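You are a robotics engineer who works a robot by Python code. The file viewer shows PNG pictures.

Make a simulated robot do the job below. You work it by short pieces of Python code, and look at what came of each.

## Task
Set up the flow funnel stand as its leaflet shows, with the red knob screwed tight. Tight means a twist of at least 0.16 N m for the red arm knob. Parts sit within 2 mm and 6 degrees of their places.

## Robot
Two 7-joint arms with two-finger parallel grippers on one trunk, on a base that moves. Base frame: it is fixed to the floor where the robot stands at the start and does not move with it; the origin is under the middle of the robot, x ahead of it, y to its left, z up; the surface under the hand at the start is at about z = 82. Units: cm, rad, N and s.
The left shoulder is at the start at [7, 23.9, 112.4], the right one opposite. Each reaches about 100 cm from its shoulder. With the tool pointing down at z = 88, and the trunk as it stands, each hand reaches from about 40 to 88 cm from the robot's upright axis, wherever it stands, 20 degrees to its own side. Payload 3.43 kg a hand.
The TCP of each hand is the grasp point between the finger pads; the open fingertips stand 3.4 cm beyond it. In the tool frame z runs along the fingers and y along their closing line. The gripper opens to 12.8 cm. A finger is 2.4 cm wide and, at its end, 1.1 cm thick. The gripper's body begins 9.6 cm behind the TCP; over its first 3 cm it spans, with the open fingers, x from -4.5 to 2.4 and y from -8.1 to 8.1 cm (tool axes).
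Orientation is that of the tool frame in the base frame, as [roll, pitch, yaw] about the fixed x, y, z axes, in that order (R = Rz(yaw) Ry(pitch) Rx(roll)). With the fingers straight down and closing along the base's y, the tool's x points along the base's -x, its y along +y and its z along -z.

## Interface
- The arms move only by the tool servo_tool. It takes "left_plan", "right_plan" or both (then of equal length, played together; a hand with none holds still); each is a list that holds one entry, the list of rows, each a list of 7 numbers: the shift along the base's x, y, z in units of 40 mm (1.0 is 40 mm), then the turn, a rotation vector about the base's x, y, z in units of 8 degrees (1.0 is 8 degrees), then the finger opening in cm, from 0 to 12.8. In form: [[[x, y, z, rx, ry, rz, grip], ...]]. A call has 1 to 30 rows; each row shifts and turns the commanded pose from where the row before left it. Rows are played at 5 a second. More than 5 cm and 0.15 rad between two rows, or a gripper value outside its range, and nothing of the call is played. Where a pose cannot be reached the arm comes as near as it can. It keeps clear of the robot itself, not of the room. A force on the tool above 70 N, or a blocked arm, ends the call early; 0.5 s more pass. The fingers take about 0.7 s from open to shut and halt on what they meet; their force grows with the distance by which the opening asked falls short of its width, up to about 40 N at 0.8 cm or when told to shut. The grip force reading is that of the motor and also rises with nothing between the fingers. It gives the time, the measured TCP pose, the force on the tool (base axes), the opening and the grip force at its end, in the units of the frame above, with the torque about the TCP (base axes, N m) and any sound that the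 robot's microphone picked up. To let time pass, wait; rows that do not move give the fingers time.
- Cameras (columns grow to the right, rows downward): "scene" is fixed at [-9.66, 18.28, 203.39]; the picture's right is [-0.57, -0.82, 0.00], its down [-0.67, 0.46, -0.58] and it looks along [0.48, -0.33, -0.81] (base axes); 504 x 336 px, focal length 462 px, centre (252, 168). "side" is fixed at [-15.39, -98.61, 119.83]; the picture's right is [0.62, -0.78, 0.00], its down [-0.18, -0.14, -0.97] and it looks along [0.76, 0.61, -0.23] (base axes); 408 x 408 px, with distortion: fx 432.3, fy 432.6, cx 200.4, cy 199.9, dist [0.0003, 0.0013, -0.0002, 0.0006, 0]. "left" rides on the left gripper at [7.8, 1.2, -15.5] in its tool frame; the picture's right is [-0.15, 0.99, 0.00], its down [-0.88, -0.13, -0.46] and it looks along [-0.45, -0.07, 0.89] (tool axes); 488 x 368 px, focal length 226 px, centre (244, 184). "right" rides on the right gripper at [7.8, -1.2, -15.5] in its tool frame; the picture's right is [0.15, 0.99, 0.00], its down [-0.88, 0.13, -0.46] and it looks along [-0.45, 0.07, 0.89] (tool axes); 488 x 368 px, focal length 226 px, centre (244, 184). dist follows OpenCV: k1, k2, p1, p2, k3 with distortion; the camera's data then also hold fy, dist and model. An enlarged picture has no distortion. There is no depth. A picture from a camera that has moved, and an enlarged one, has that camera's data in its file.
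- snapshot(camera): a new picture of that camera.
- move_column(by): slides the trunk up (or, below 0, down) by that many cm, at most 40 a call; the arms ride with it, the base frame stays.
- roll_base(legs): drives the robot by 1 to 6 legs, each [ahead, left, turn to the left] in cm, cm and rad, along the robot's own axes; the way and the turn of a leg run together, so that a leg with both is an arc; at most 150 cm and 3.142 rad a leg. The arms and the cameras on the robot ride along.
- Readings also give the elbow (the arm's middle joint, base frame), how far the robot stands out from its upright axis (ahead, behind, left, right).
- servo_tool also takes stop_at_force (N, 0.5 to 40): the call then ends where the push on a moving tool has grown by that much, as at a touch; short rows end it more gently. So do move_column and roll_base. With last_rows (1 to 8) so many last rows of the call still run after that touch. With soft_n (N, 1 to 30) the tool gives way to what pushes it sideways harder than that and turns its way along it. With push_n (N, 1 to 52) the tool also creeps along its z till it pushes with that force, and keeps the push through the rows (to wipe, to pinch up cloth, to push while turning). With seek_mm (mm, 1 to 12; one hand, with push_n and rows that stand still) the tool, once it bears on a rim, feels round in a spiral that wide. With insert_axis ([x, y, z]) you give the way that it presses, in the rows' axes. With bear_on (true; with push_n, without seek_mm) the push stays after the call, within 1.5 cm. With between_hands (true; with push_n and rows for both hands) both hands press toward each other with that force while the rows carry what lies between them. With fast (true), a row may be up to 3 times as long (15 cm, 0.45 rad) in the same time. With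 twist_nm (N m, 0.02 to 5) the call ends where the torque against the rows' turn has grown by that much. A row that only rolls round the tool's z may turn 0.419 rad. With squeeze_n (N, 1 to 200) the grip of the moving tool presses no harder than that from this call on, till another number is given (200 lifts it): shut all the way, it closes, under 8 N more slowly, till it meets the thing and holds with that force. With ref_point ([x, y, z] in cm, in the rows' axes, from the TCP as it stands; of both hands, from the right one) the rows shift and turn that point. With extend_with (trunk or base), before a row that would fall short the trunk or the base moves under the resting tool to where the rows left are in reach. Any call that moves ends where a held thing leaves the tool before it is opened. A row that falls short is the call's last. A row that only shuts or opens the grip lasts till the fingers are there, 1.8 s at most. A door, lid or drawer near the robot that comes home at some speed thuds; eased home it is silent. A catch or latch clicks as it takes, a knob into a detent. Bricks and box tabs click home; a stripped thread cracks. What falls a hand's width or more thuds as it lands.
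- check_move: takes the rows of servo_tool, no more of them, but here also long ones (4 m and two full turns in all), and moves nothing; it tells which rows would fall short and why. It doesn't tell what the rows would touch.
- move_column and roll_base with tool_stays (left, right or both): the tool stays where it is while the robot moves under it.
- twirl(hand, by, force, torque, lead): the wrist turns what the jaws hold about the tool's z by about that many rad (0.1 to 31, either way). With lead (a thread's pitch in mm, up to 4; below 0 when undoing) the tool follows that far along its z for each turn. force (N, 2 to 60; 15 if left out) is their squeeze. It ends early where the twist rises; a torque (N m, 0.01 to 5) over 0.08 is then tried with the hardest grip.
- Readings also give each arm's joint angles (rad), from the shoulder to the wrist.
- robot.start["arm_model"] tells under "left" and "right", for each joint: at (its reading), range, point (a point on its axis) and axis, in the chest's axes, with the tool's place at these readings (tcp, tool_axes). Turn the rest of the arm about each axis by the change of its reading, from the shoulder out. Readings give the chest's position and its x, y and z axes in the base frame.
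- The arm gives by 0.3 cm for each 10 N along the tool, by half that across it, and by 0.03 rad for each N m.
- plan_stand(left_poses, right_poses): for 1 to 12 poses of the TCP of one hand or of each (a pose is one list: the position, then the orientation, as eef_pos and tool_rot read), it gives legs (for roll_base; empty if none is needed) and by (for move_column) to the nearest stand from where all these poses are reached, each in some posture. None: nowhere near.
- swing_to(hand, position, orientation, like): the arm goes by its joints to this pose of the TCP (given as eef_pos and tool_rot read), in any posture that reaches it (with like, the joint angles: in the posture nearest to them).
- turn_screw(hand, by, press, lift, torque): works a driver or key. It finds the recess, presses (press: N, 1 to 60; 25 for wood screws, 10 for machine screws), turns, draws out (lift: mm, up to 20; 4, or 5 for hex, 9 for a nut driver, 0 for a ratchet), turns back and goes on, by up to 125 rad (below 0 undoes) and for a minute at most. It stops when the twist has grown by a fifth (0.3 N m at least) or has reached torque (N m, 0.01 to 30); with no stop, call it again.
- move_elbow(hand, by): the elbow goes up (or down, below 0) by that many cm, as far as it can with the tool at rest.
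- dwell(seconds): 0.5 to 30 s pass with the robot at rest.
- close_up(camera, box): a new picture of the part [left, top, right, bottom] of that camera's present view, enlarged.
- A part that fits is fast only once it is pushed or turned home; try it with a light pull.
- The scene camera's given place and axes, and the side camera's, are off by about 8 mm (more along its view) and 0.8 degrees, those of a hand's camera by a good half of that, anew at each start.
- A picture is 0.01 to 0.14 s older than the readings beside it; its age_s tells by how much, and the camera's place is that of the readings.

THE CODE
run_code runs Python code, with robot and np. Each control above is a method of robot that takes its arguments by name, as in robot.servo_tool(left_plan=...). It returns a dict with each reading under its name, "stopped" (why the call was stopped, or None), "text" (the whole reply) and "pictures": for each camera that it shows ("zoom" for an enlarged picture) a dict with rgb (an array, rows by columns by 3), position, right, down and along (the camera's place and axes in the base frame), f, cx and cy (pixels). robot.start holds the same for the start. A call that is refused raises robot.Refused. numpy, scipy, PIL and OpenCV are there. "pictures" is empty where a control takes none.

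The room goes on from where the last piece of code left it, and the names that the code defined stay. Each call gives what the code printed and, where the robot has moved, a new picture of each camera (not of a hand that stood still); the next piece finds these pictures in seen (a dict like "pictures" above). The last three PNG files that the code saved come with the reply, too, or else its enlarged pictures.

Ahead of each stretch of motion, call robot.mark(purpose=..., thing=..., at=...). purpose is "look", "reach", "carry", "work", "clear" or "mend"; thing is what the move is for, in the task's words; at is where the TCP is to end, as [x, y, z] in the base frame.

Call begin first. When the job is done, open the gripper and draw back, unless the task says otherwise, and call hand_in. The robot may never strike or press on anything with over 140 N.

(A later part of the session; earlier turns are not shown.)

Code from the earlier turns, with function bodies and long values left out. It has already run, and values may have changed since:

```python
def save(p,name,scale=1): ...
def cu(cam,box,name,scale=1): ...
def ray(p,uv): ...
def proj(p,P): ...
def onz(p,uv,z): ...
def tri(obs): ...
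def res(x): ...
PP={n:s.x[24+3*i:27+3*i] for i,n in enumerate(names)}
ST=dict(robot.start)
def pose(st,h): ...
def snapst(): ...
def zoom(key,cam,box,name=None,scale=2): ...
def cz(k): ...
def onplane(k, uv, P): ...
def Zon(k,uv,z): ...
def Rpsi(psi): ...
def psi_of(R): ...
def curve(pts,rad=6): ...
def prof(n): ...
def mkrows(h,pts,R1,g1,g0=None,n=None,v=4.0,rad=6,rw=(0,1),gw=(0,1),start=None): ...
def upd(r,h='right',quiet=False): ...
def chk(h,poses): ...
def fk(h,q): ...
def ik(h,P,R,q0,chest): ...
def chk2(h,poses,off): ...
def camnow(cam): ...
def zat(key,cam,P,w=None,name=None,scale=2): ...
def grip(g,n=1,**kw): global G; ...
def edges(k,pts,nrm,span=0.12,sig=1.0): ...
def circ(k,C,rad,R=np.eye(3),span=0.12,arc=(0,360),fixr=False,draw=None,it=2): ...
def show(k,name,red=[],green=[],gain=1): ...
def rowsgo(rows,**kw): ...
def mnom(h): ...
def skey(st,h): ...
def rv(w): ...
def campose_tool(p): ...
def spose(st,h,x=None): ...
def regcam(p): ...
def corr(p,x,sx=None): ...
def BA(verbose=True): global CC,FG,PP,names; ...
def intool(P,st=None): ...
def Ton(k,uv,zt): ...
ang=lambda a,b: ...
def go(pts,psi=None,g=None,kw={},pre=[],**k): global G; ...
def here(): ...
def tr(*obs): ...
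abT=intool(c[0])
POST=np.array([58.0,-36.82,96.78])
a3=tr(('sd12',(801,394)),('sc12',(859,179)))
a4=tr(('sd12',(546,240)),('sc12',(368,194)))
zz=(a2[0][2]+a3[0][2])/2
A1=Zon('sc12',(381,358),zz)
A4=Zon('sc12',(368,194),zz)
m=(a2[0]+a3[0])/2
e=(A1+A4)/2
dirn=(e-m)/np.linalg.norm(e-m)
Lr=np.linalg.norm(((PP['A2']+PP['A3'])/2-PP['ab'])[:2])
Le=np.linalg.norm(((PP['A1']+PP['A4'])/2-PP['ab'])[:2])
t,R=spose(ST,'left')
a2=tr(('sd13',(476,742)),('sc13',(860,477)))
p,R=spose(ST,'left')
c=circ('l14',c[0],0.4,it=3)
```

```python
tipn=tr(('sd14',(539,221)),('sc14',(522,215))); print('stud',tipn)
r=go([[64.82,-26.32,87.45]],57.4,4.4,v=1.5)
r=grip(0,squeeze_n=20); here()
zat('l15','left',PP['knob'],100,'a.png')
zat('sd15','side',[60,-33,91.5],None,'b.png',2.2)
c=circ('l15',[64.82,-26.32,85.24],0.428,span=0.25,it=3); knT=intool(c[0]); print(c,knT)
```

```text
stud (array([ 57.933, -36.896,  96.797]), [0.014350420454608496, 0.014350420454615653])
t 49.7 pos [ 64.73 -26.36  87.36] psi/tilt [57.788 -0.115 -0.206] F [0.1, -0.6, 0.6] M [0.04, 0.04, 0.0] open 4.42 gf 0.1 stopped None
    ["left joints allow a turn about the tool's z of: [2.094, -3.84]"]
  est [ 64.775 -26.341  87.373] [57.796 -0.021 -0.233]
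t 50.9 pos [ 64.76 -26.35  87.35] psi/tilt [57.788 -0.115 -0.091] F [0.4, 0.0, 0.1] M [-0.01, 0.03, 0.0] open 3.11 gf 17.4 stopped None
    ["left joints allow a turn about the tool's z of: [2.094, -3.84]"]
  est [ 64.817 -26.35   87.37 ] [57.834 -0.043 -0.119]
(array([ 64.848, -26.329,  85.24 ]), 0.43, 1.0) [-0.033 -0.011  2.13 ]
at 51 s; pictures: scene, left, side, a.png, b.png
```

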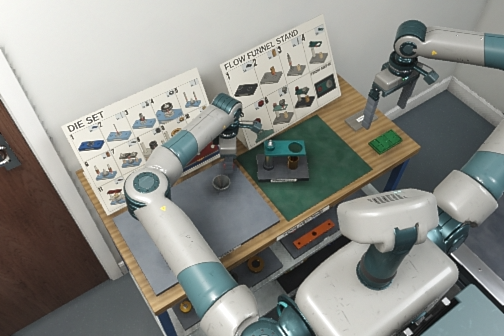

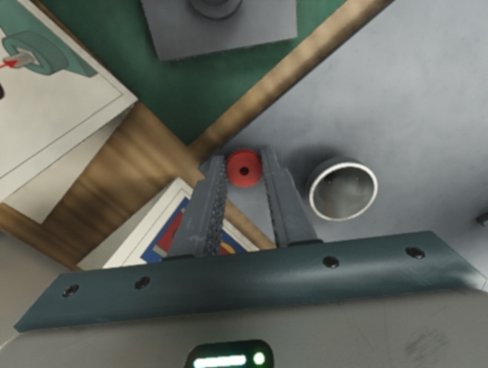

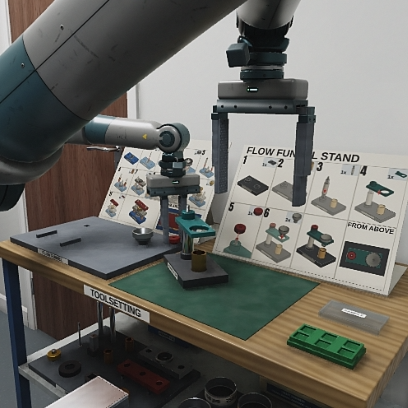

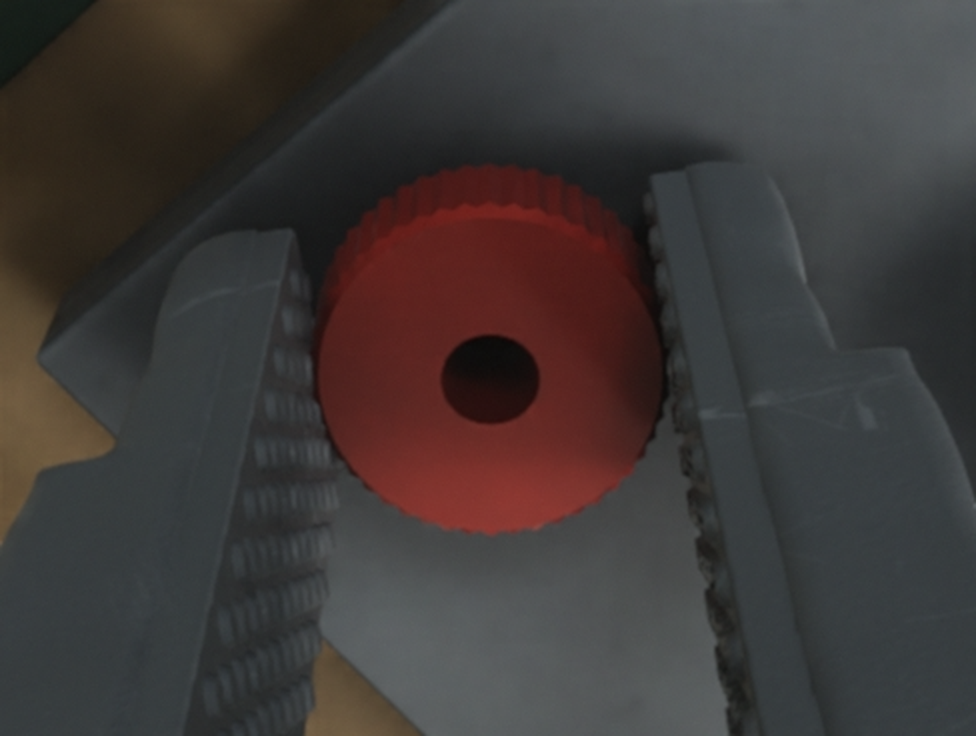

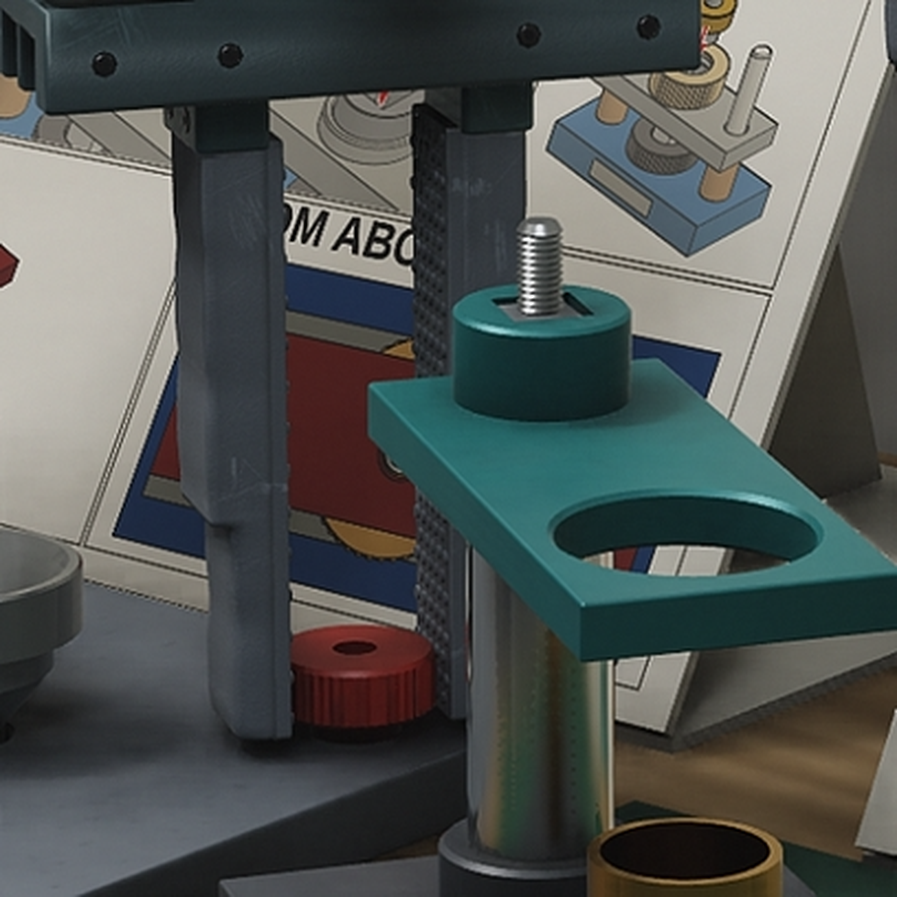

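```python
STUD=tipn[0].copy()
robot.mark(purpose='carry',thing='red knob',at=[57.94,-36.89,100.3])
p,R=spose(ST,'left')
rows=mkrows('left',[[p[0],p[1],104],[57.95,-36.87,104],[57.95,-36.87,102]],Rpsi(215),0,rad=[(6,5),(4,1.6)],rw=(0.05,0.98),start=(p,R)); print(len(rows))
print(robot.check_move(left_plan=[rows])['text'])
r=upd(robot.servo_tool(left_plan=[rows]),'left'); here()
zat('l16','left',[57,-38.4,97],170,'a.png')
zat('sd16','side',[58,-36.8,97],None,'b.png',2.2)
zat('sc16','scene',[57,-38.4,96],None,'c.png',2)
```

```text
24
every row is in reach
t 56.3 pos [ 58.01 -36.8  102.12] psi/tilt [-145.164   -0.344    0.034] F [0.0, 0.3, 0.1] M [-0.01, -0.04, 0.0] open 3.11 gf 17.8 stopped None
    ["left joints allow a turn about the tool's z of: [4.887, -1.396]"]
  est [ 58.021 -36.865 102.074] [-145.214   -0.21     0.061]
at 56 s; pictures: scene, left, side, a.png, b.png, c.png
```

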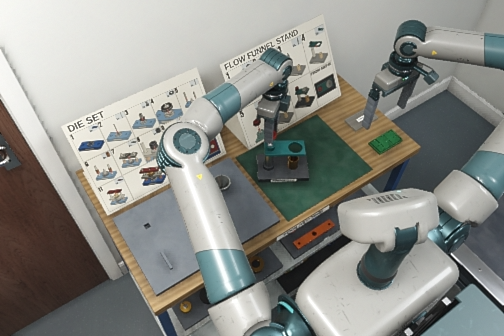

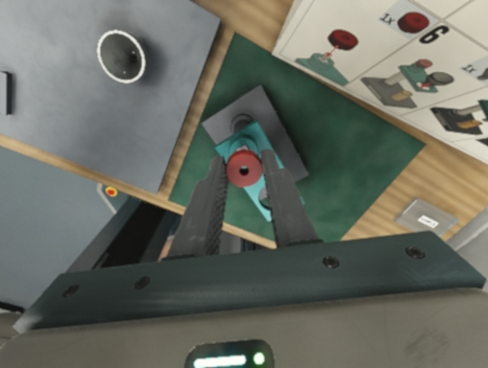

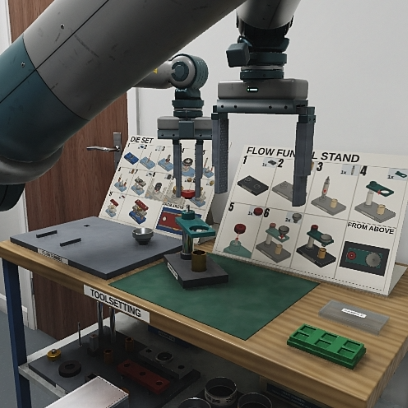

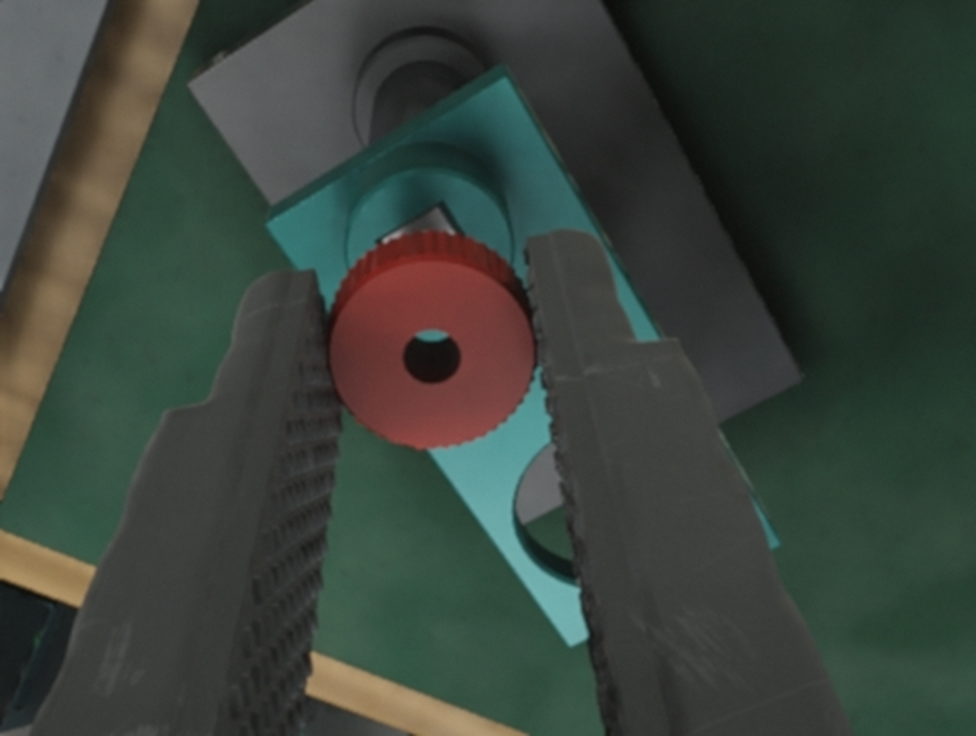

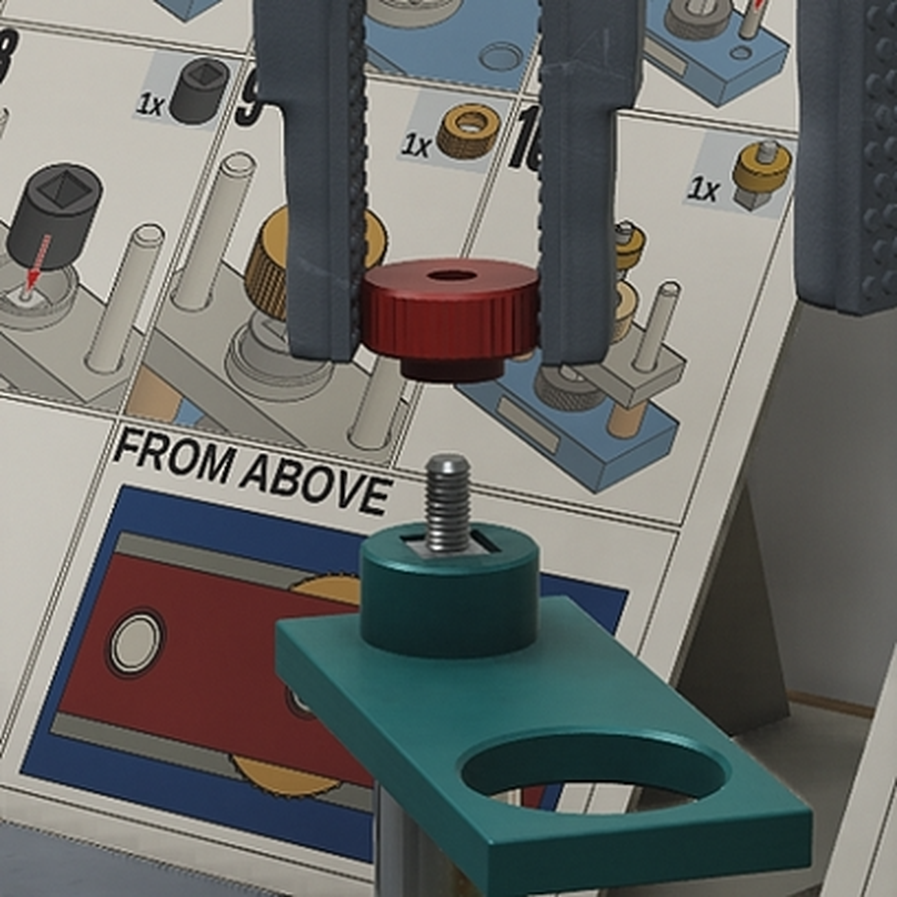

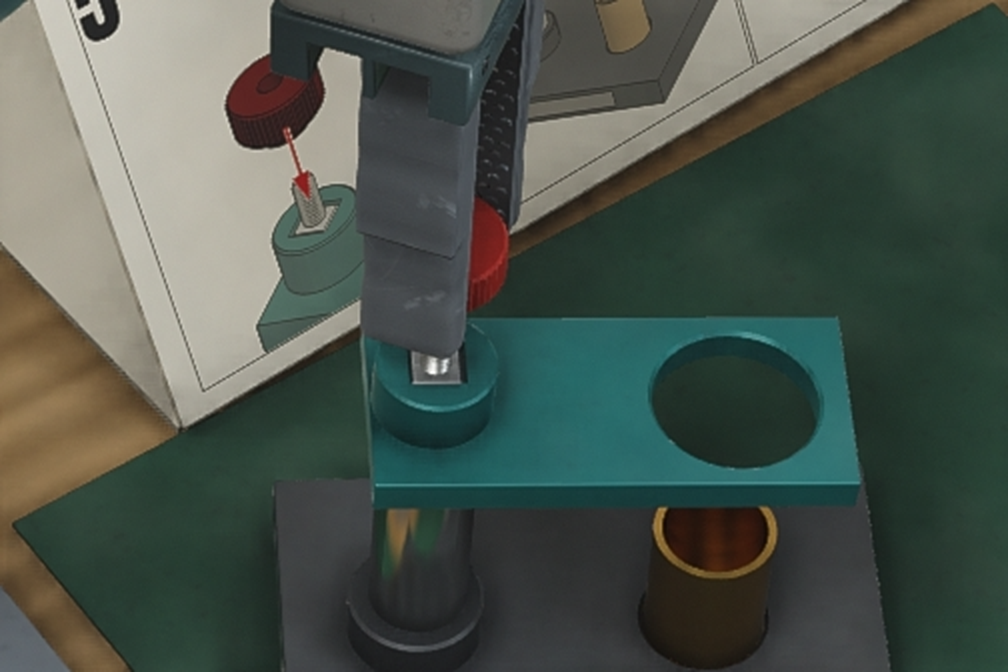

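```python
t,R=spose(ST,'left'); ck=circ('l16',t+R@knT,0.43,R,it=3); print('knob',ck,intool(ck[0]))
cb=circ('l16',[57.95,-36.88,95.27],1.47,arc=(-50,125),span=0.12,fixr=True,draw='a.png'); print('boss hand',cb)
print('boss scene',circ('sc14',[57.95,-36.88,95.27],1.5,span=0.12))
for n,h,s_,c_ in [('A1',(266,222),(275,623),(375,486)),('A4',(508,74),(568,596),(363,319)),('A2',(570,647),(490,844),(860,484)),('A3',(780,546),(811,808),(838,317))]:
    P=tr(('sd16',s_),('sc16',c_))[0]; print(n,P,Zon('l16',h,P[2])-P)
print('side knob',onplane('sd16',(452,275),STUD),onplane('sd16',(401,370),STUD),onplane('sd16',(504,370),STUD),'stud',onplane('sd16',(447,457),STUD))
print(tr(('sd16',(452,275)),('l16',(432,356))))
print('scene knob',circ('sc16',ck[0]-[0,0,0.1],1.6,arc=(200,290),span=0.15,fixr=True,draw='b.png'))
```

```text
knob (array([ 57.99 , -36.876,  99.945]), 0.425, 0.9) [-0.025 -0.011  2.13 ]
boss hand (array([ 57.937, -36.878,  95.27 ]), 1.47, 0.65)
boss scene (array([ 57.888, -36.908,  95.27 ]), 1.551, 0.48)
A1 [ 56.574 -34.127  93.671] [0.025 0.067 0.   ]
A4 [ 61.109 -37.02   93.683] [-0.017  0.099  0.   ]
A2 [ 50.055 -44.377  93.246] [0.003 0.054 0.   ]
A3 [ 54.546 -47.25   93.308] [-0.009  0.115  0.   ]
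side knob [  0.119 100.023] [-0.762 98.361] [ 1.006 98.354] stud [ 0.021 96.821]
(array([ 58.064, -36.886, 100.005]), [0.04267986346414318, 0.04267986346412726])
scene knob (array([ 58.025, -36.957,  99.845]), 1.6, 0.8)
at 56 s; pictures: a.png, b.png
```

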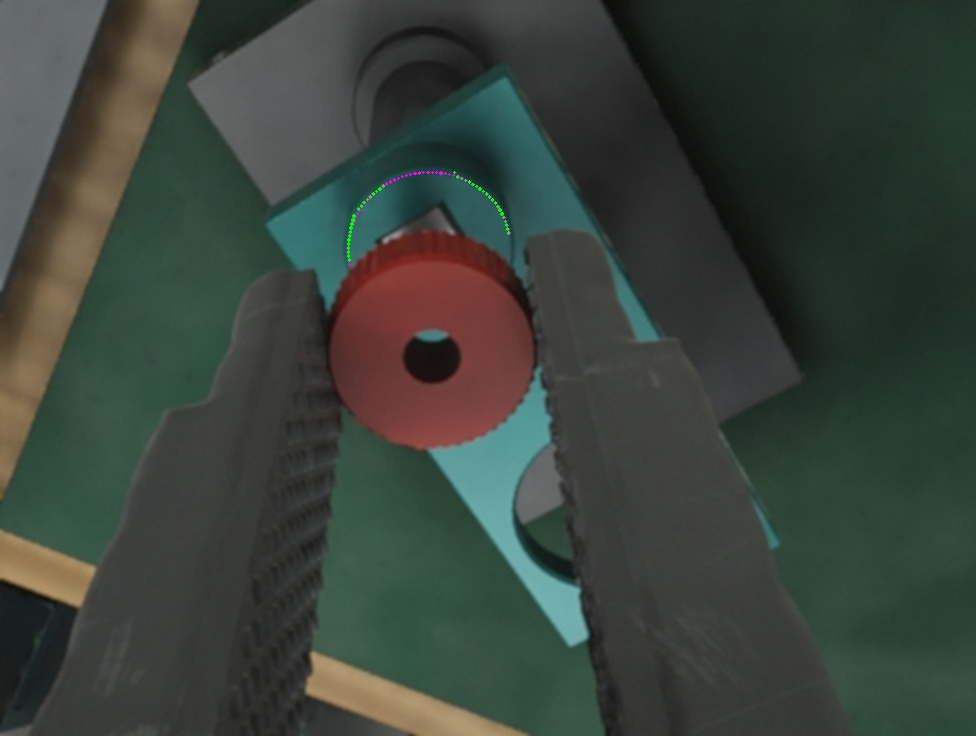

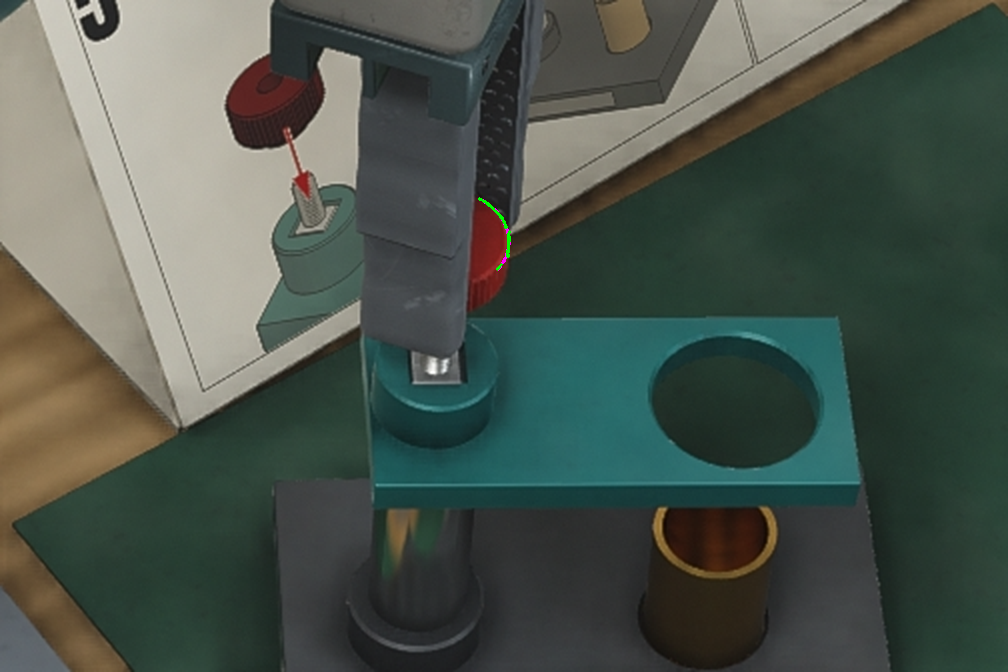

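```python
r=rowsgo([[-0.04,0.035,-0.45],[-0.03,0.025,-0.45],[0,0,-0.35]]+[[0,0,-0.17]]*10,stop_at_force=3.5); here()
zat('l17','left',[58,-36.9,98],100,'a.png')
zat('sd17','side',[58,-36.8,97],None,'b.png',2.2)
zat('sc17','scene',[57,-38.4,96],None,'c.png',2)
```

```text
t 59.2 pos [ 57.91 -36.84  99.61] psi/tilt [-145.164   -0.344    0.034] F [1.5, 0.1, 0.3] M [0.01, -0.1, 0.03] open 3.11 gf 18.0 stopped stopped in row 12 (left hand): the force on the tool changed by as much as was asked; the commanded pose now lies on the row's line, as far along as the tool got
    ["left joints allow a turn about the tool's z of: [4.887, -1.396]", "stopped in row 12 (left hand): the force on the tool changed by as much as was asked; the commanded pose now lies on the row's line, as far along as the tool got"]
  est [ 57.93  -36.929  99.575] [-145.214   -0.289    0.07 ]
at 59 s; pictures: scene, left, side, a.png, b.png, c.png
```

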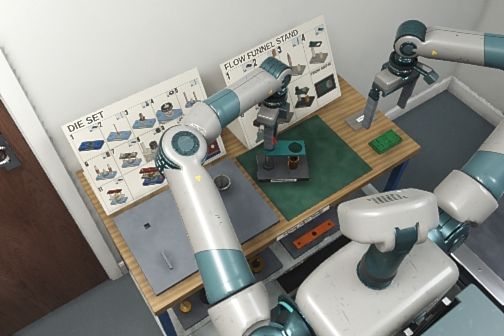

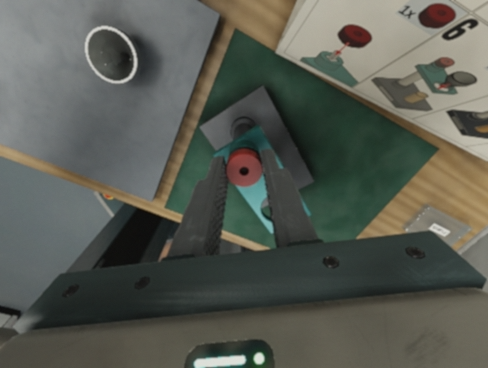

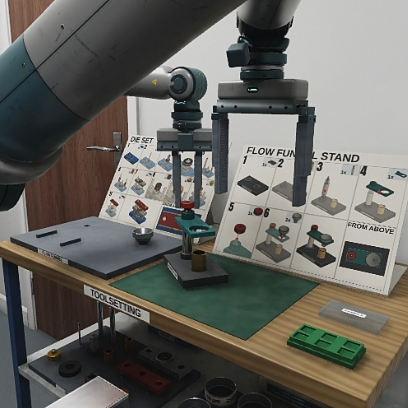

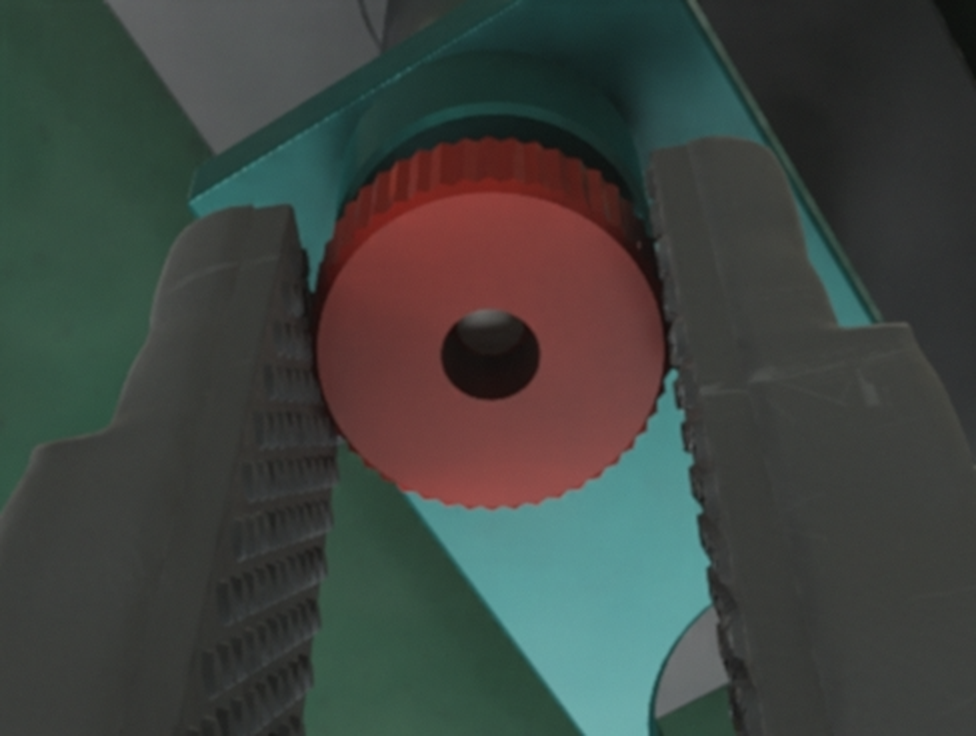

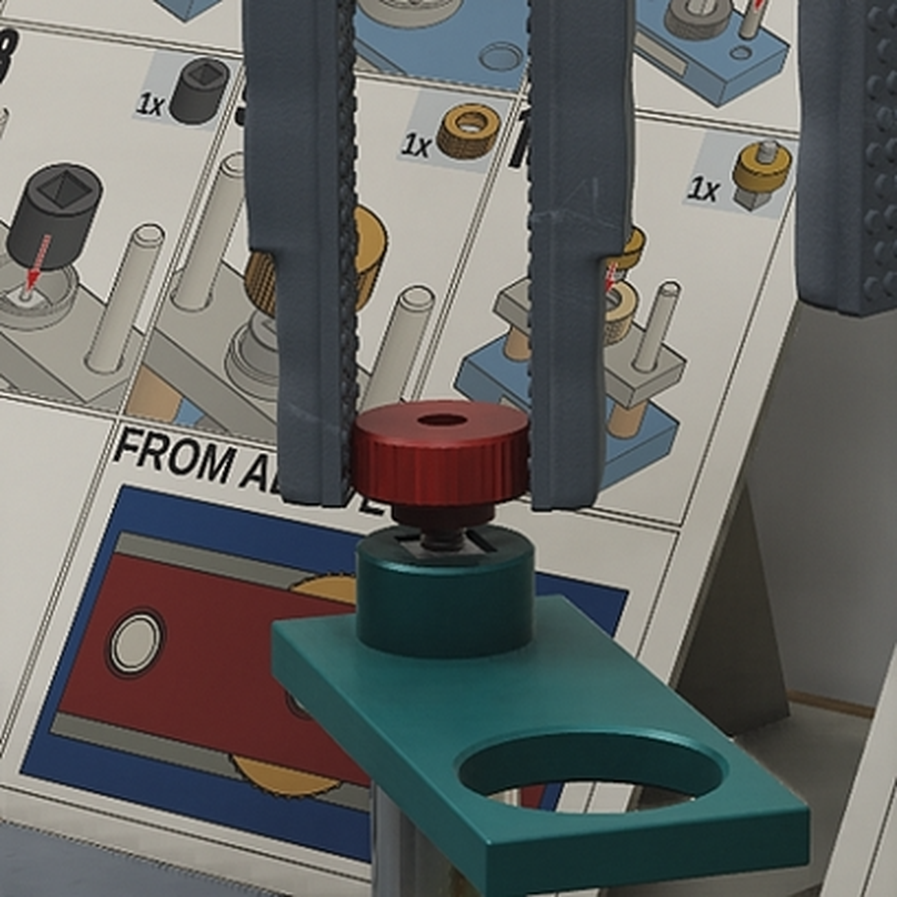

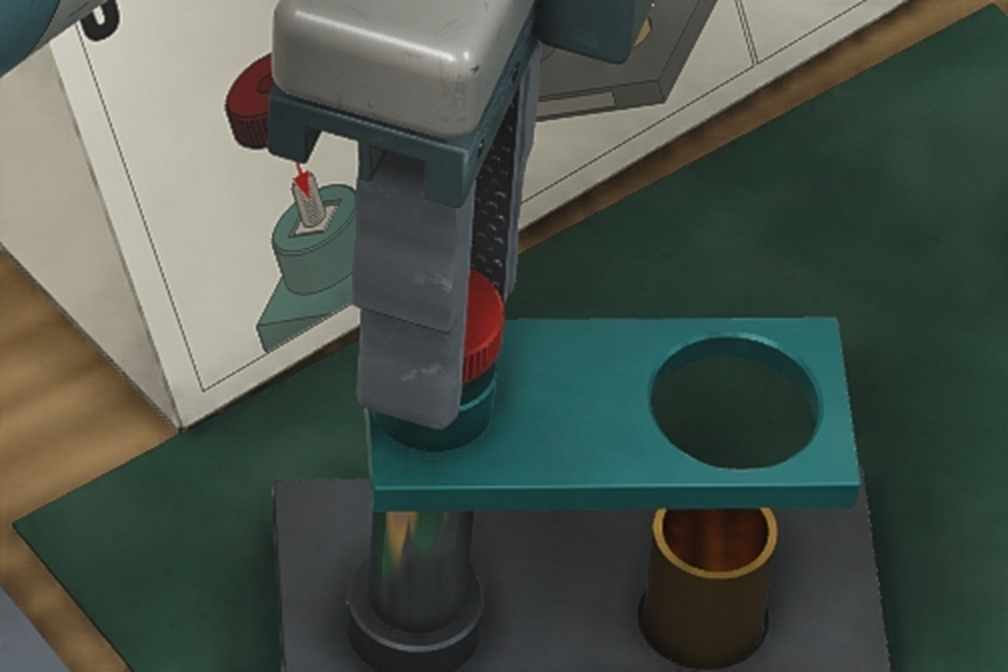

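```python
print(onplane('sd17',(442,420),STUD))
robot.mark(purpose='work',thing='red knob',at=[57.94,-36.89,99.0])
r=upd(robot.twirl(hand='left',by=9.4,force=15,torque=0.25,lead=1.25),'left'); here()
zat('l18','left',[58,-36.9,98],100,'a.png')
zat('sd18','side',[58,-36.8,97],None,'b.png',2.2)
zat('sc18','scene',[57,-38.4,96],None,'c.png',2)
```

```text
[-0.062 97.476]
t 82.1 pos [ 57.96 -36.83  99.45] psi/tilt [35.844 -0.057  0.664] F [-0.5, 0.8, 0.5] M [0.01, -0.03, -0.02] open 4.75 gf 0.1 stopped None
    ['fingers rolled: 9.407', 'strokes: 4']
  est [ 57.938 -36.923  99.432] [35.923 -0.011  0.618]
at 82 s; pictures: scene, left, side, a.png, b.png, c.png
```

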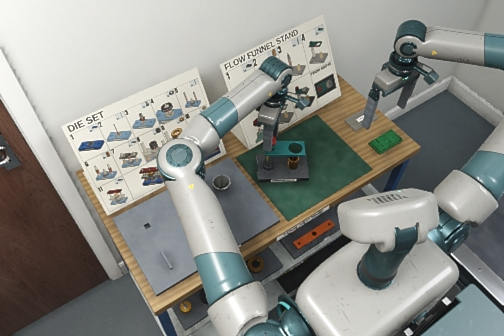

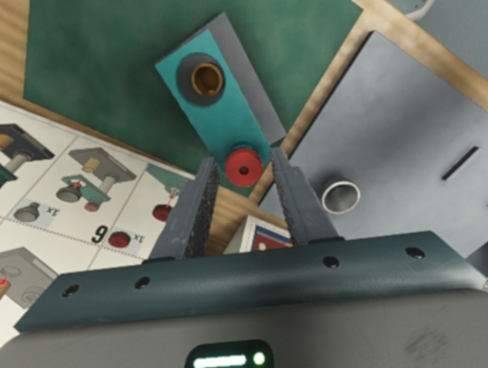

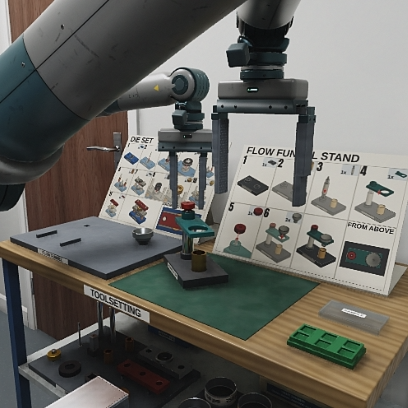

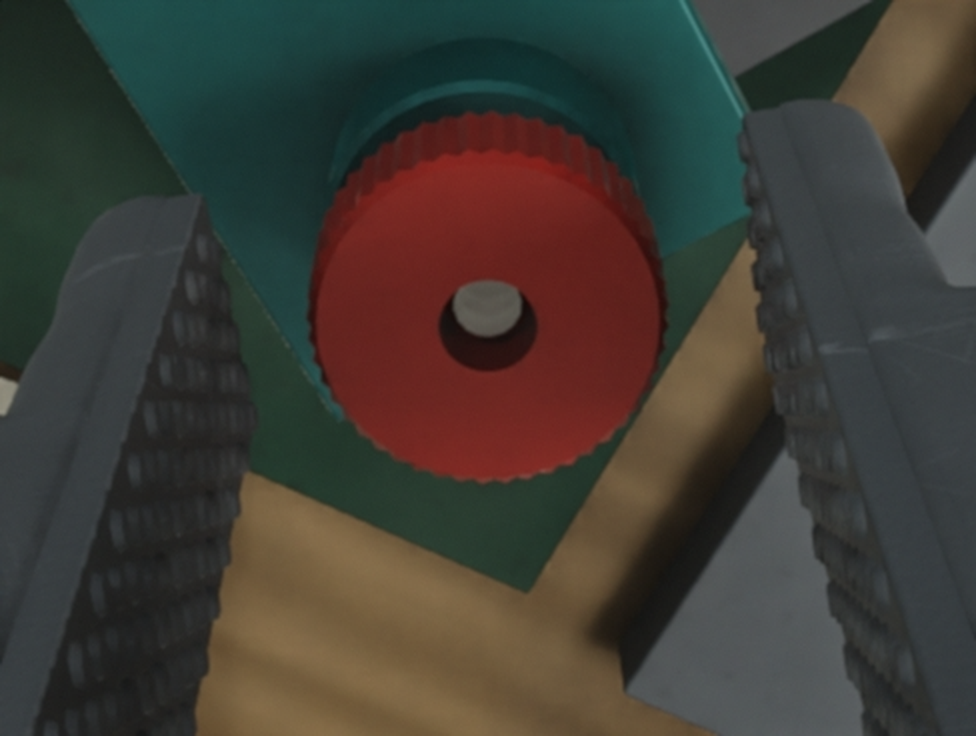

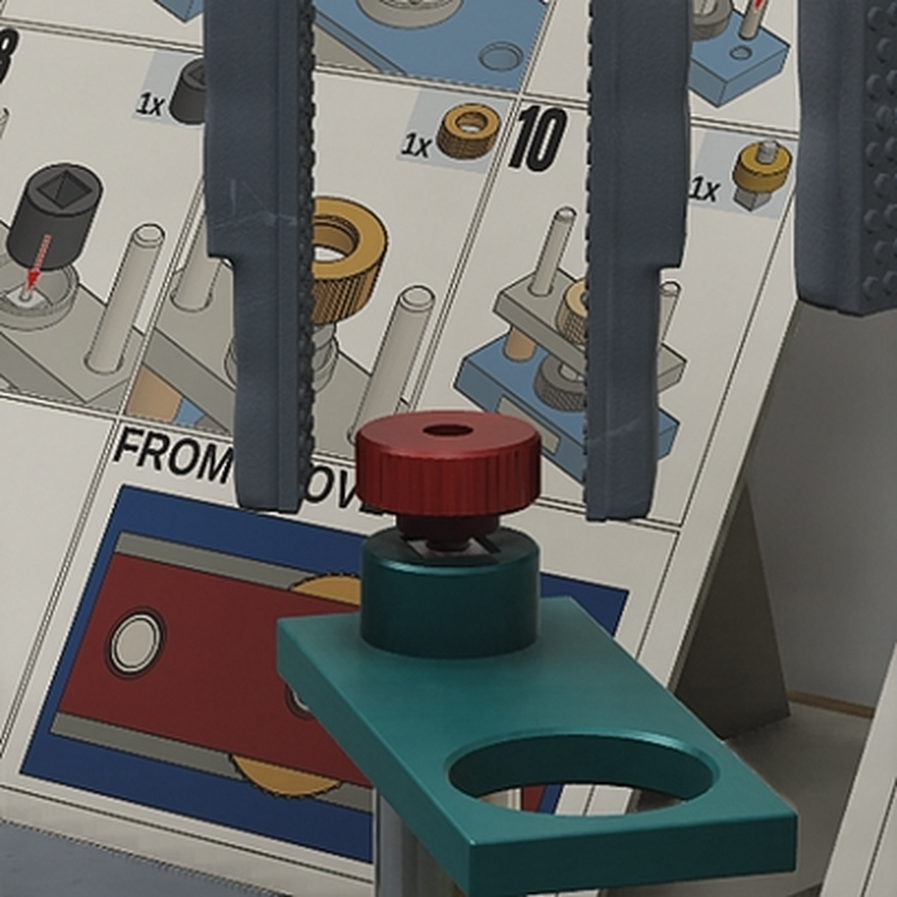

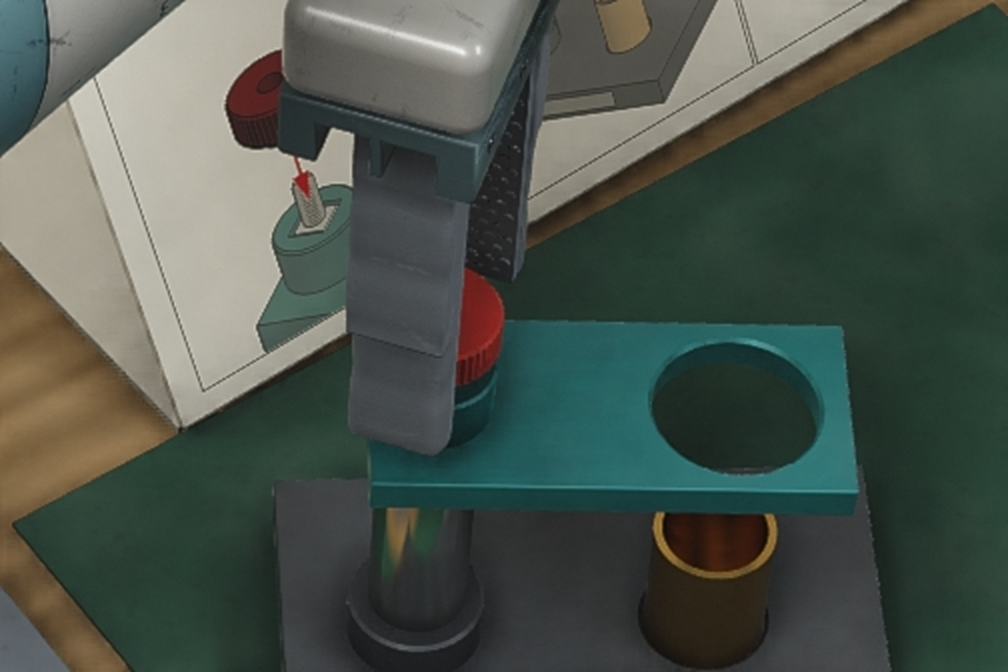

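```python
r=upd(robot.twirl(hand='left',by=28,force=15,torque=0.25,lead=1.25),'left'); here()
zat('l19','left',[58,-36.9,98],100,'a.png')
zat('sd19','side',[57,-38,95],None,'b.png',2.2)
zat('sc19','scene',[57,-38.4,94],None,'c.png',2)
```

```text
t 137.3 pos [ 58.19 -36.88  99.19] psi/tilt [56.929  0.286  1.065] F [-0.1, -0.5, -0.3] M [0.03, 0.0, 0.02] open 4.7 gf 0.1 stopped the twist at the wrist rose to the torque asked for
    ['fingers rolled: 16.371', 'strokes: 7', 'stopped: the twist at the wrist rose to the torque asked for']
  est [ 58.2   -36.893  99.197] [57.037  0.346  1.125]
at 137 s; pictures: scene, left, side, a.png, b.png, c.png
```

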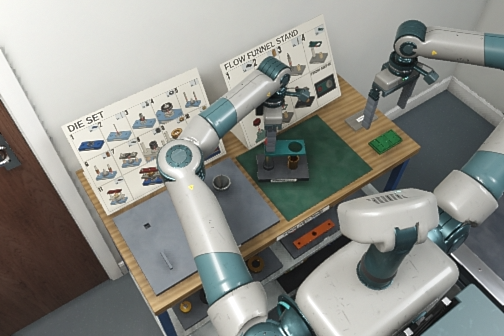

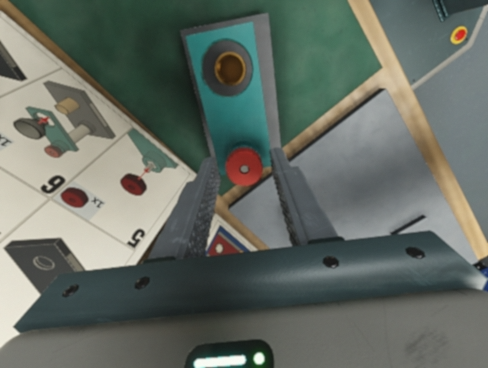

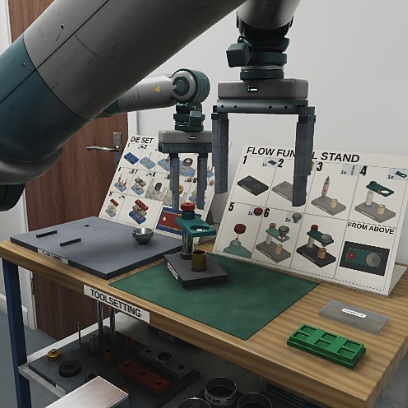

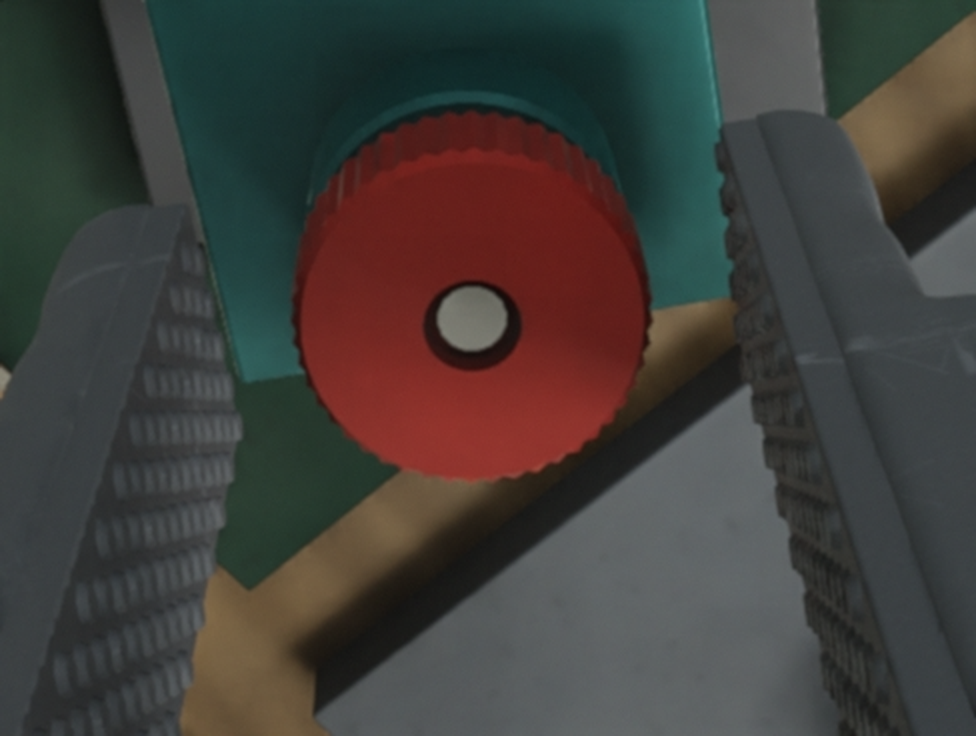

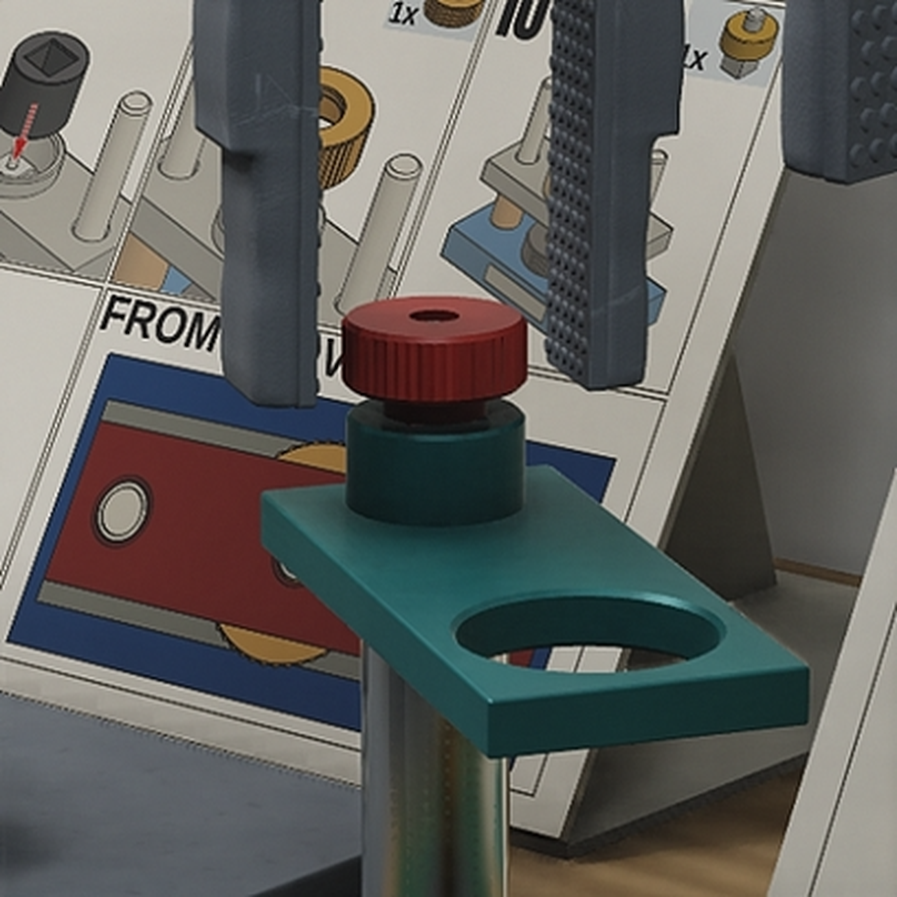

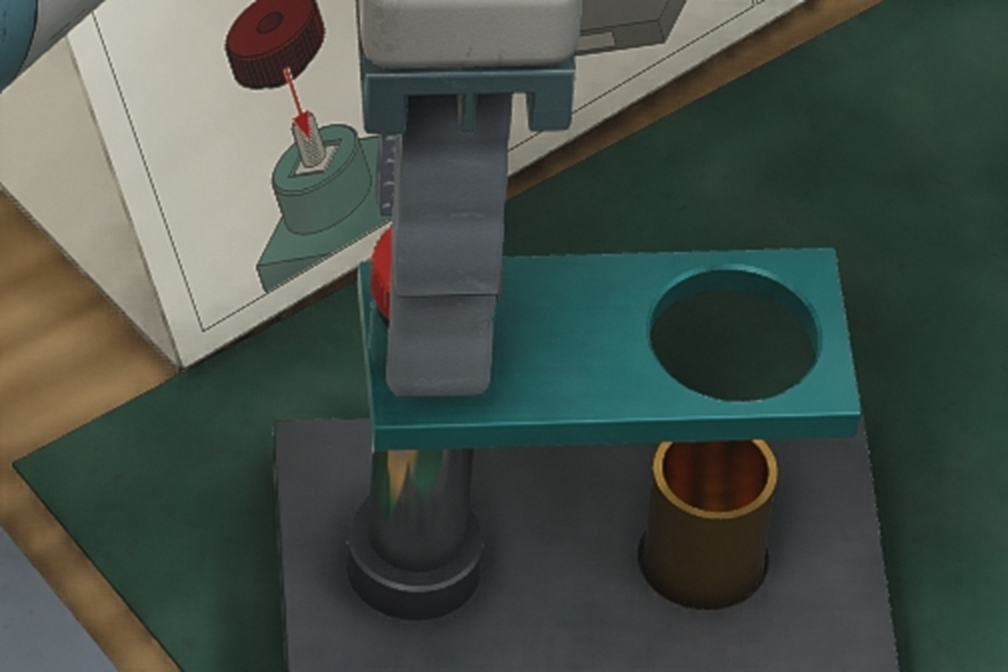

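```python
print(r['text'])
AA={}
for n,s_,c_ in [('A1',(261,493),(374,428)),('A4',(550,465),(360,262)),('A2',(489,700),(861,413)),('A3',(809,666),(835,248))]:
    AA[n]=tr(('sd19',s_),('sc19',c_))[0]; print(n,AA[n])
print(ang(AA['A2'],AA['A1']),ang(AA['A3'],AA['A4']),'knob',onplane('sd19',(434,316),STUD))
zat('l19b','left',[54,-43.3,92],150,'a.png')
print(circ('l19b',[53.87,-43.32,87.92],1.62,span=0.2,it=3),circ('sc19',[53.87,-43.32,87.92],1.62,span=0.15,it=3))
print(circ('l19b',[53.95,-43.4,93.45],2.13,span=0.15,it=3),circ('sc19',[53.95,-43.4,93.55],2.2,span=0.15,it=3))
zat('sd19b','side',[55.5,-41,86.5],80,'b.png',2.2)
zat('r19','right',[58,-37,94],None,'c.png')
```

```text
time_s: 137.3
left_eef_pos: [58.19, -36.88, 99.19]
left_tool_rot: [3.123, -0.005, -2.148]
left_force: [-0.1, -0.5, -0.3]
left_mean force: [-0.39, -0.55, -0.1]
left_moment: [0.03, 0.0, 0.02]
left_opening: 4.7
left_grip_force: 0.1
left_joint angles: [1.721, -0.091, -1.482, 1.283, -1.433, 1.691, -0.756]
left_elbow: [49.12, -4.37, 118.88]
right_eef_pos: [41.86, -64.53, 108.49]
right_tool_rot: [3.139, -0.002, -3.141]
right_force: [0.6, 0.5, 0.3]
right_mean force: [0.22, 0.25, -0.1]
right_moment: [-0.02, -0.01, 0.0]
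right_opening: 12.77
right_grip_force: 0.0
right_joint angles: [-0.112, 2.087, 0.34, 2.107, -1.028, 1.477, -2.513]
right_elbow: [12.64, -81.77, 134.0]
trunk travel left (down, up): [-60.2, 33.8]
robot x, y, heading: [0.12, -21.16, 0.001]
stands out: [65.1, 29.9, 30.2, 69.8]
chest position: [0.38, -21.39, 112.11]
chest axes: [[1.0, 0.0, -0.0035], [0.0, 1.0, 0.0023], [0.0035, -0.0023, 1.0]]
fingers rolled: 16.371
strokes: 7
stopped: the twist at the wrist rose to the torque asked for
A1 [ 56.574 -34.098  93.628]
A4 [ 61.095 -36.918  93.652]
A2 [ 50.205 -44.504  93.436]
A3 [ 54.757 -47.305  93.431]
58.52890452919193 58.61062980820001 knob [ 0.025 96.984]
(array([ 54.022, -43.446,  87.92 ]), 1.61, 1.0) (array([ 53.904, -43.359,  87.92 ]), 1.608, 0.68)
(array([ 54.   , -43.485,  93.45 ]), 2.141, 0.47) (array([ 53.882, -43.372,  93.55 ]), 2.139, 0.53)
at 137 s; pictures: a.png, b.png, c.png
```

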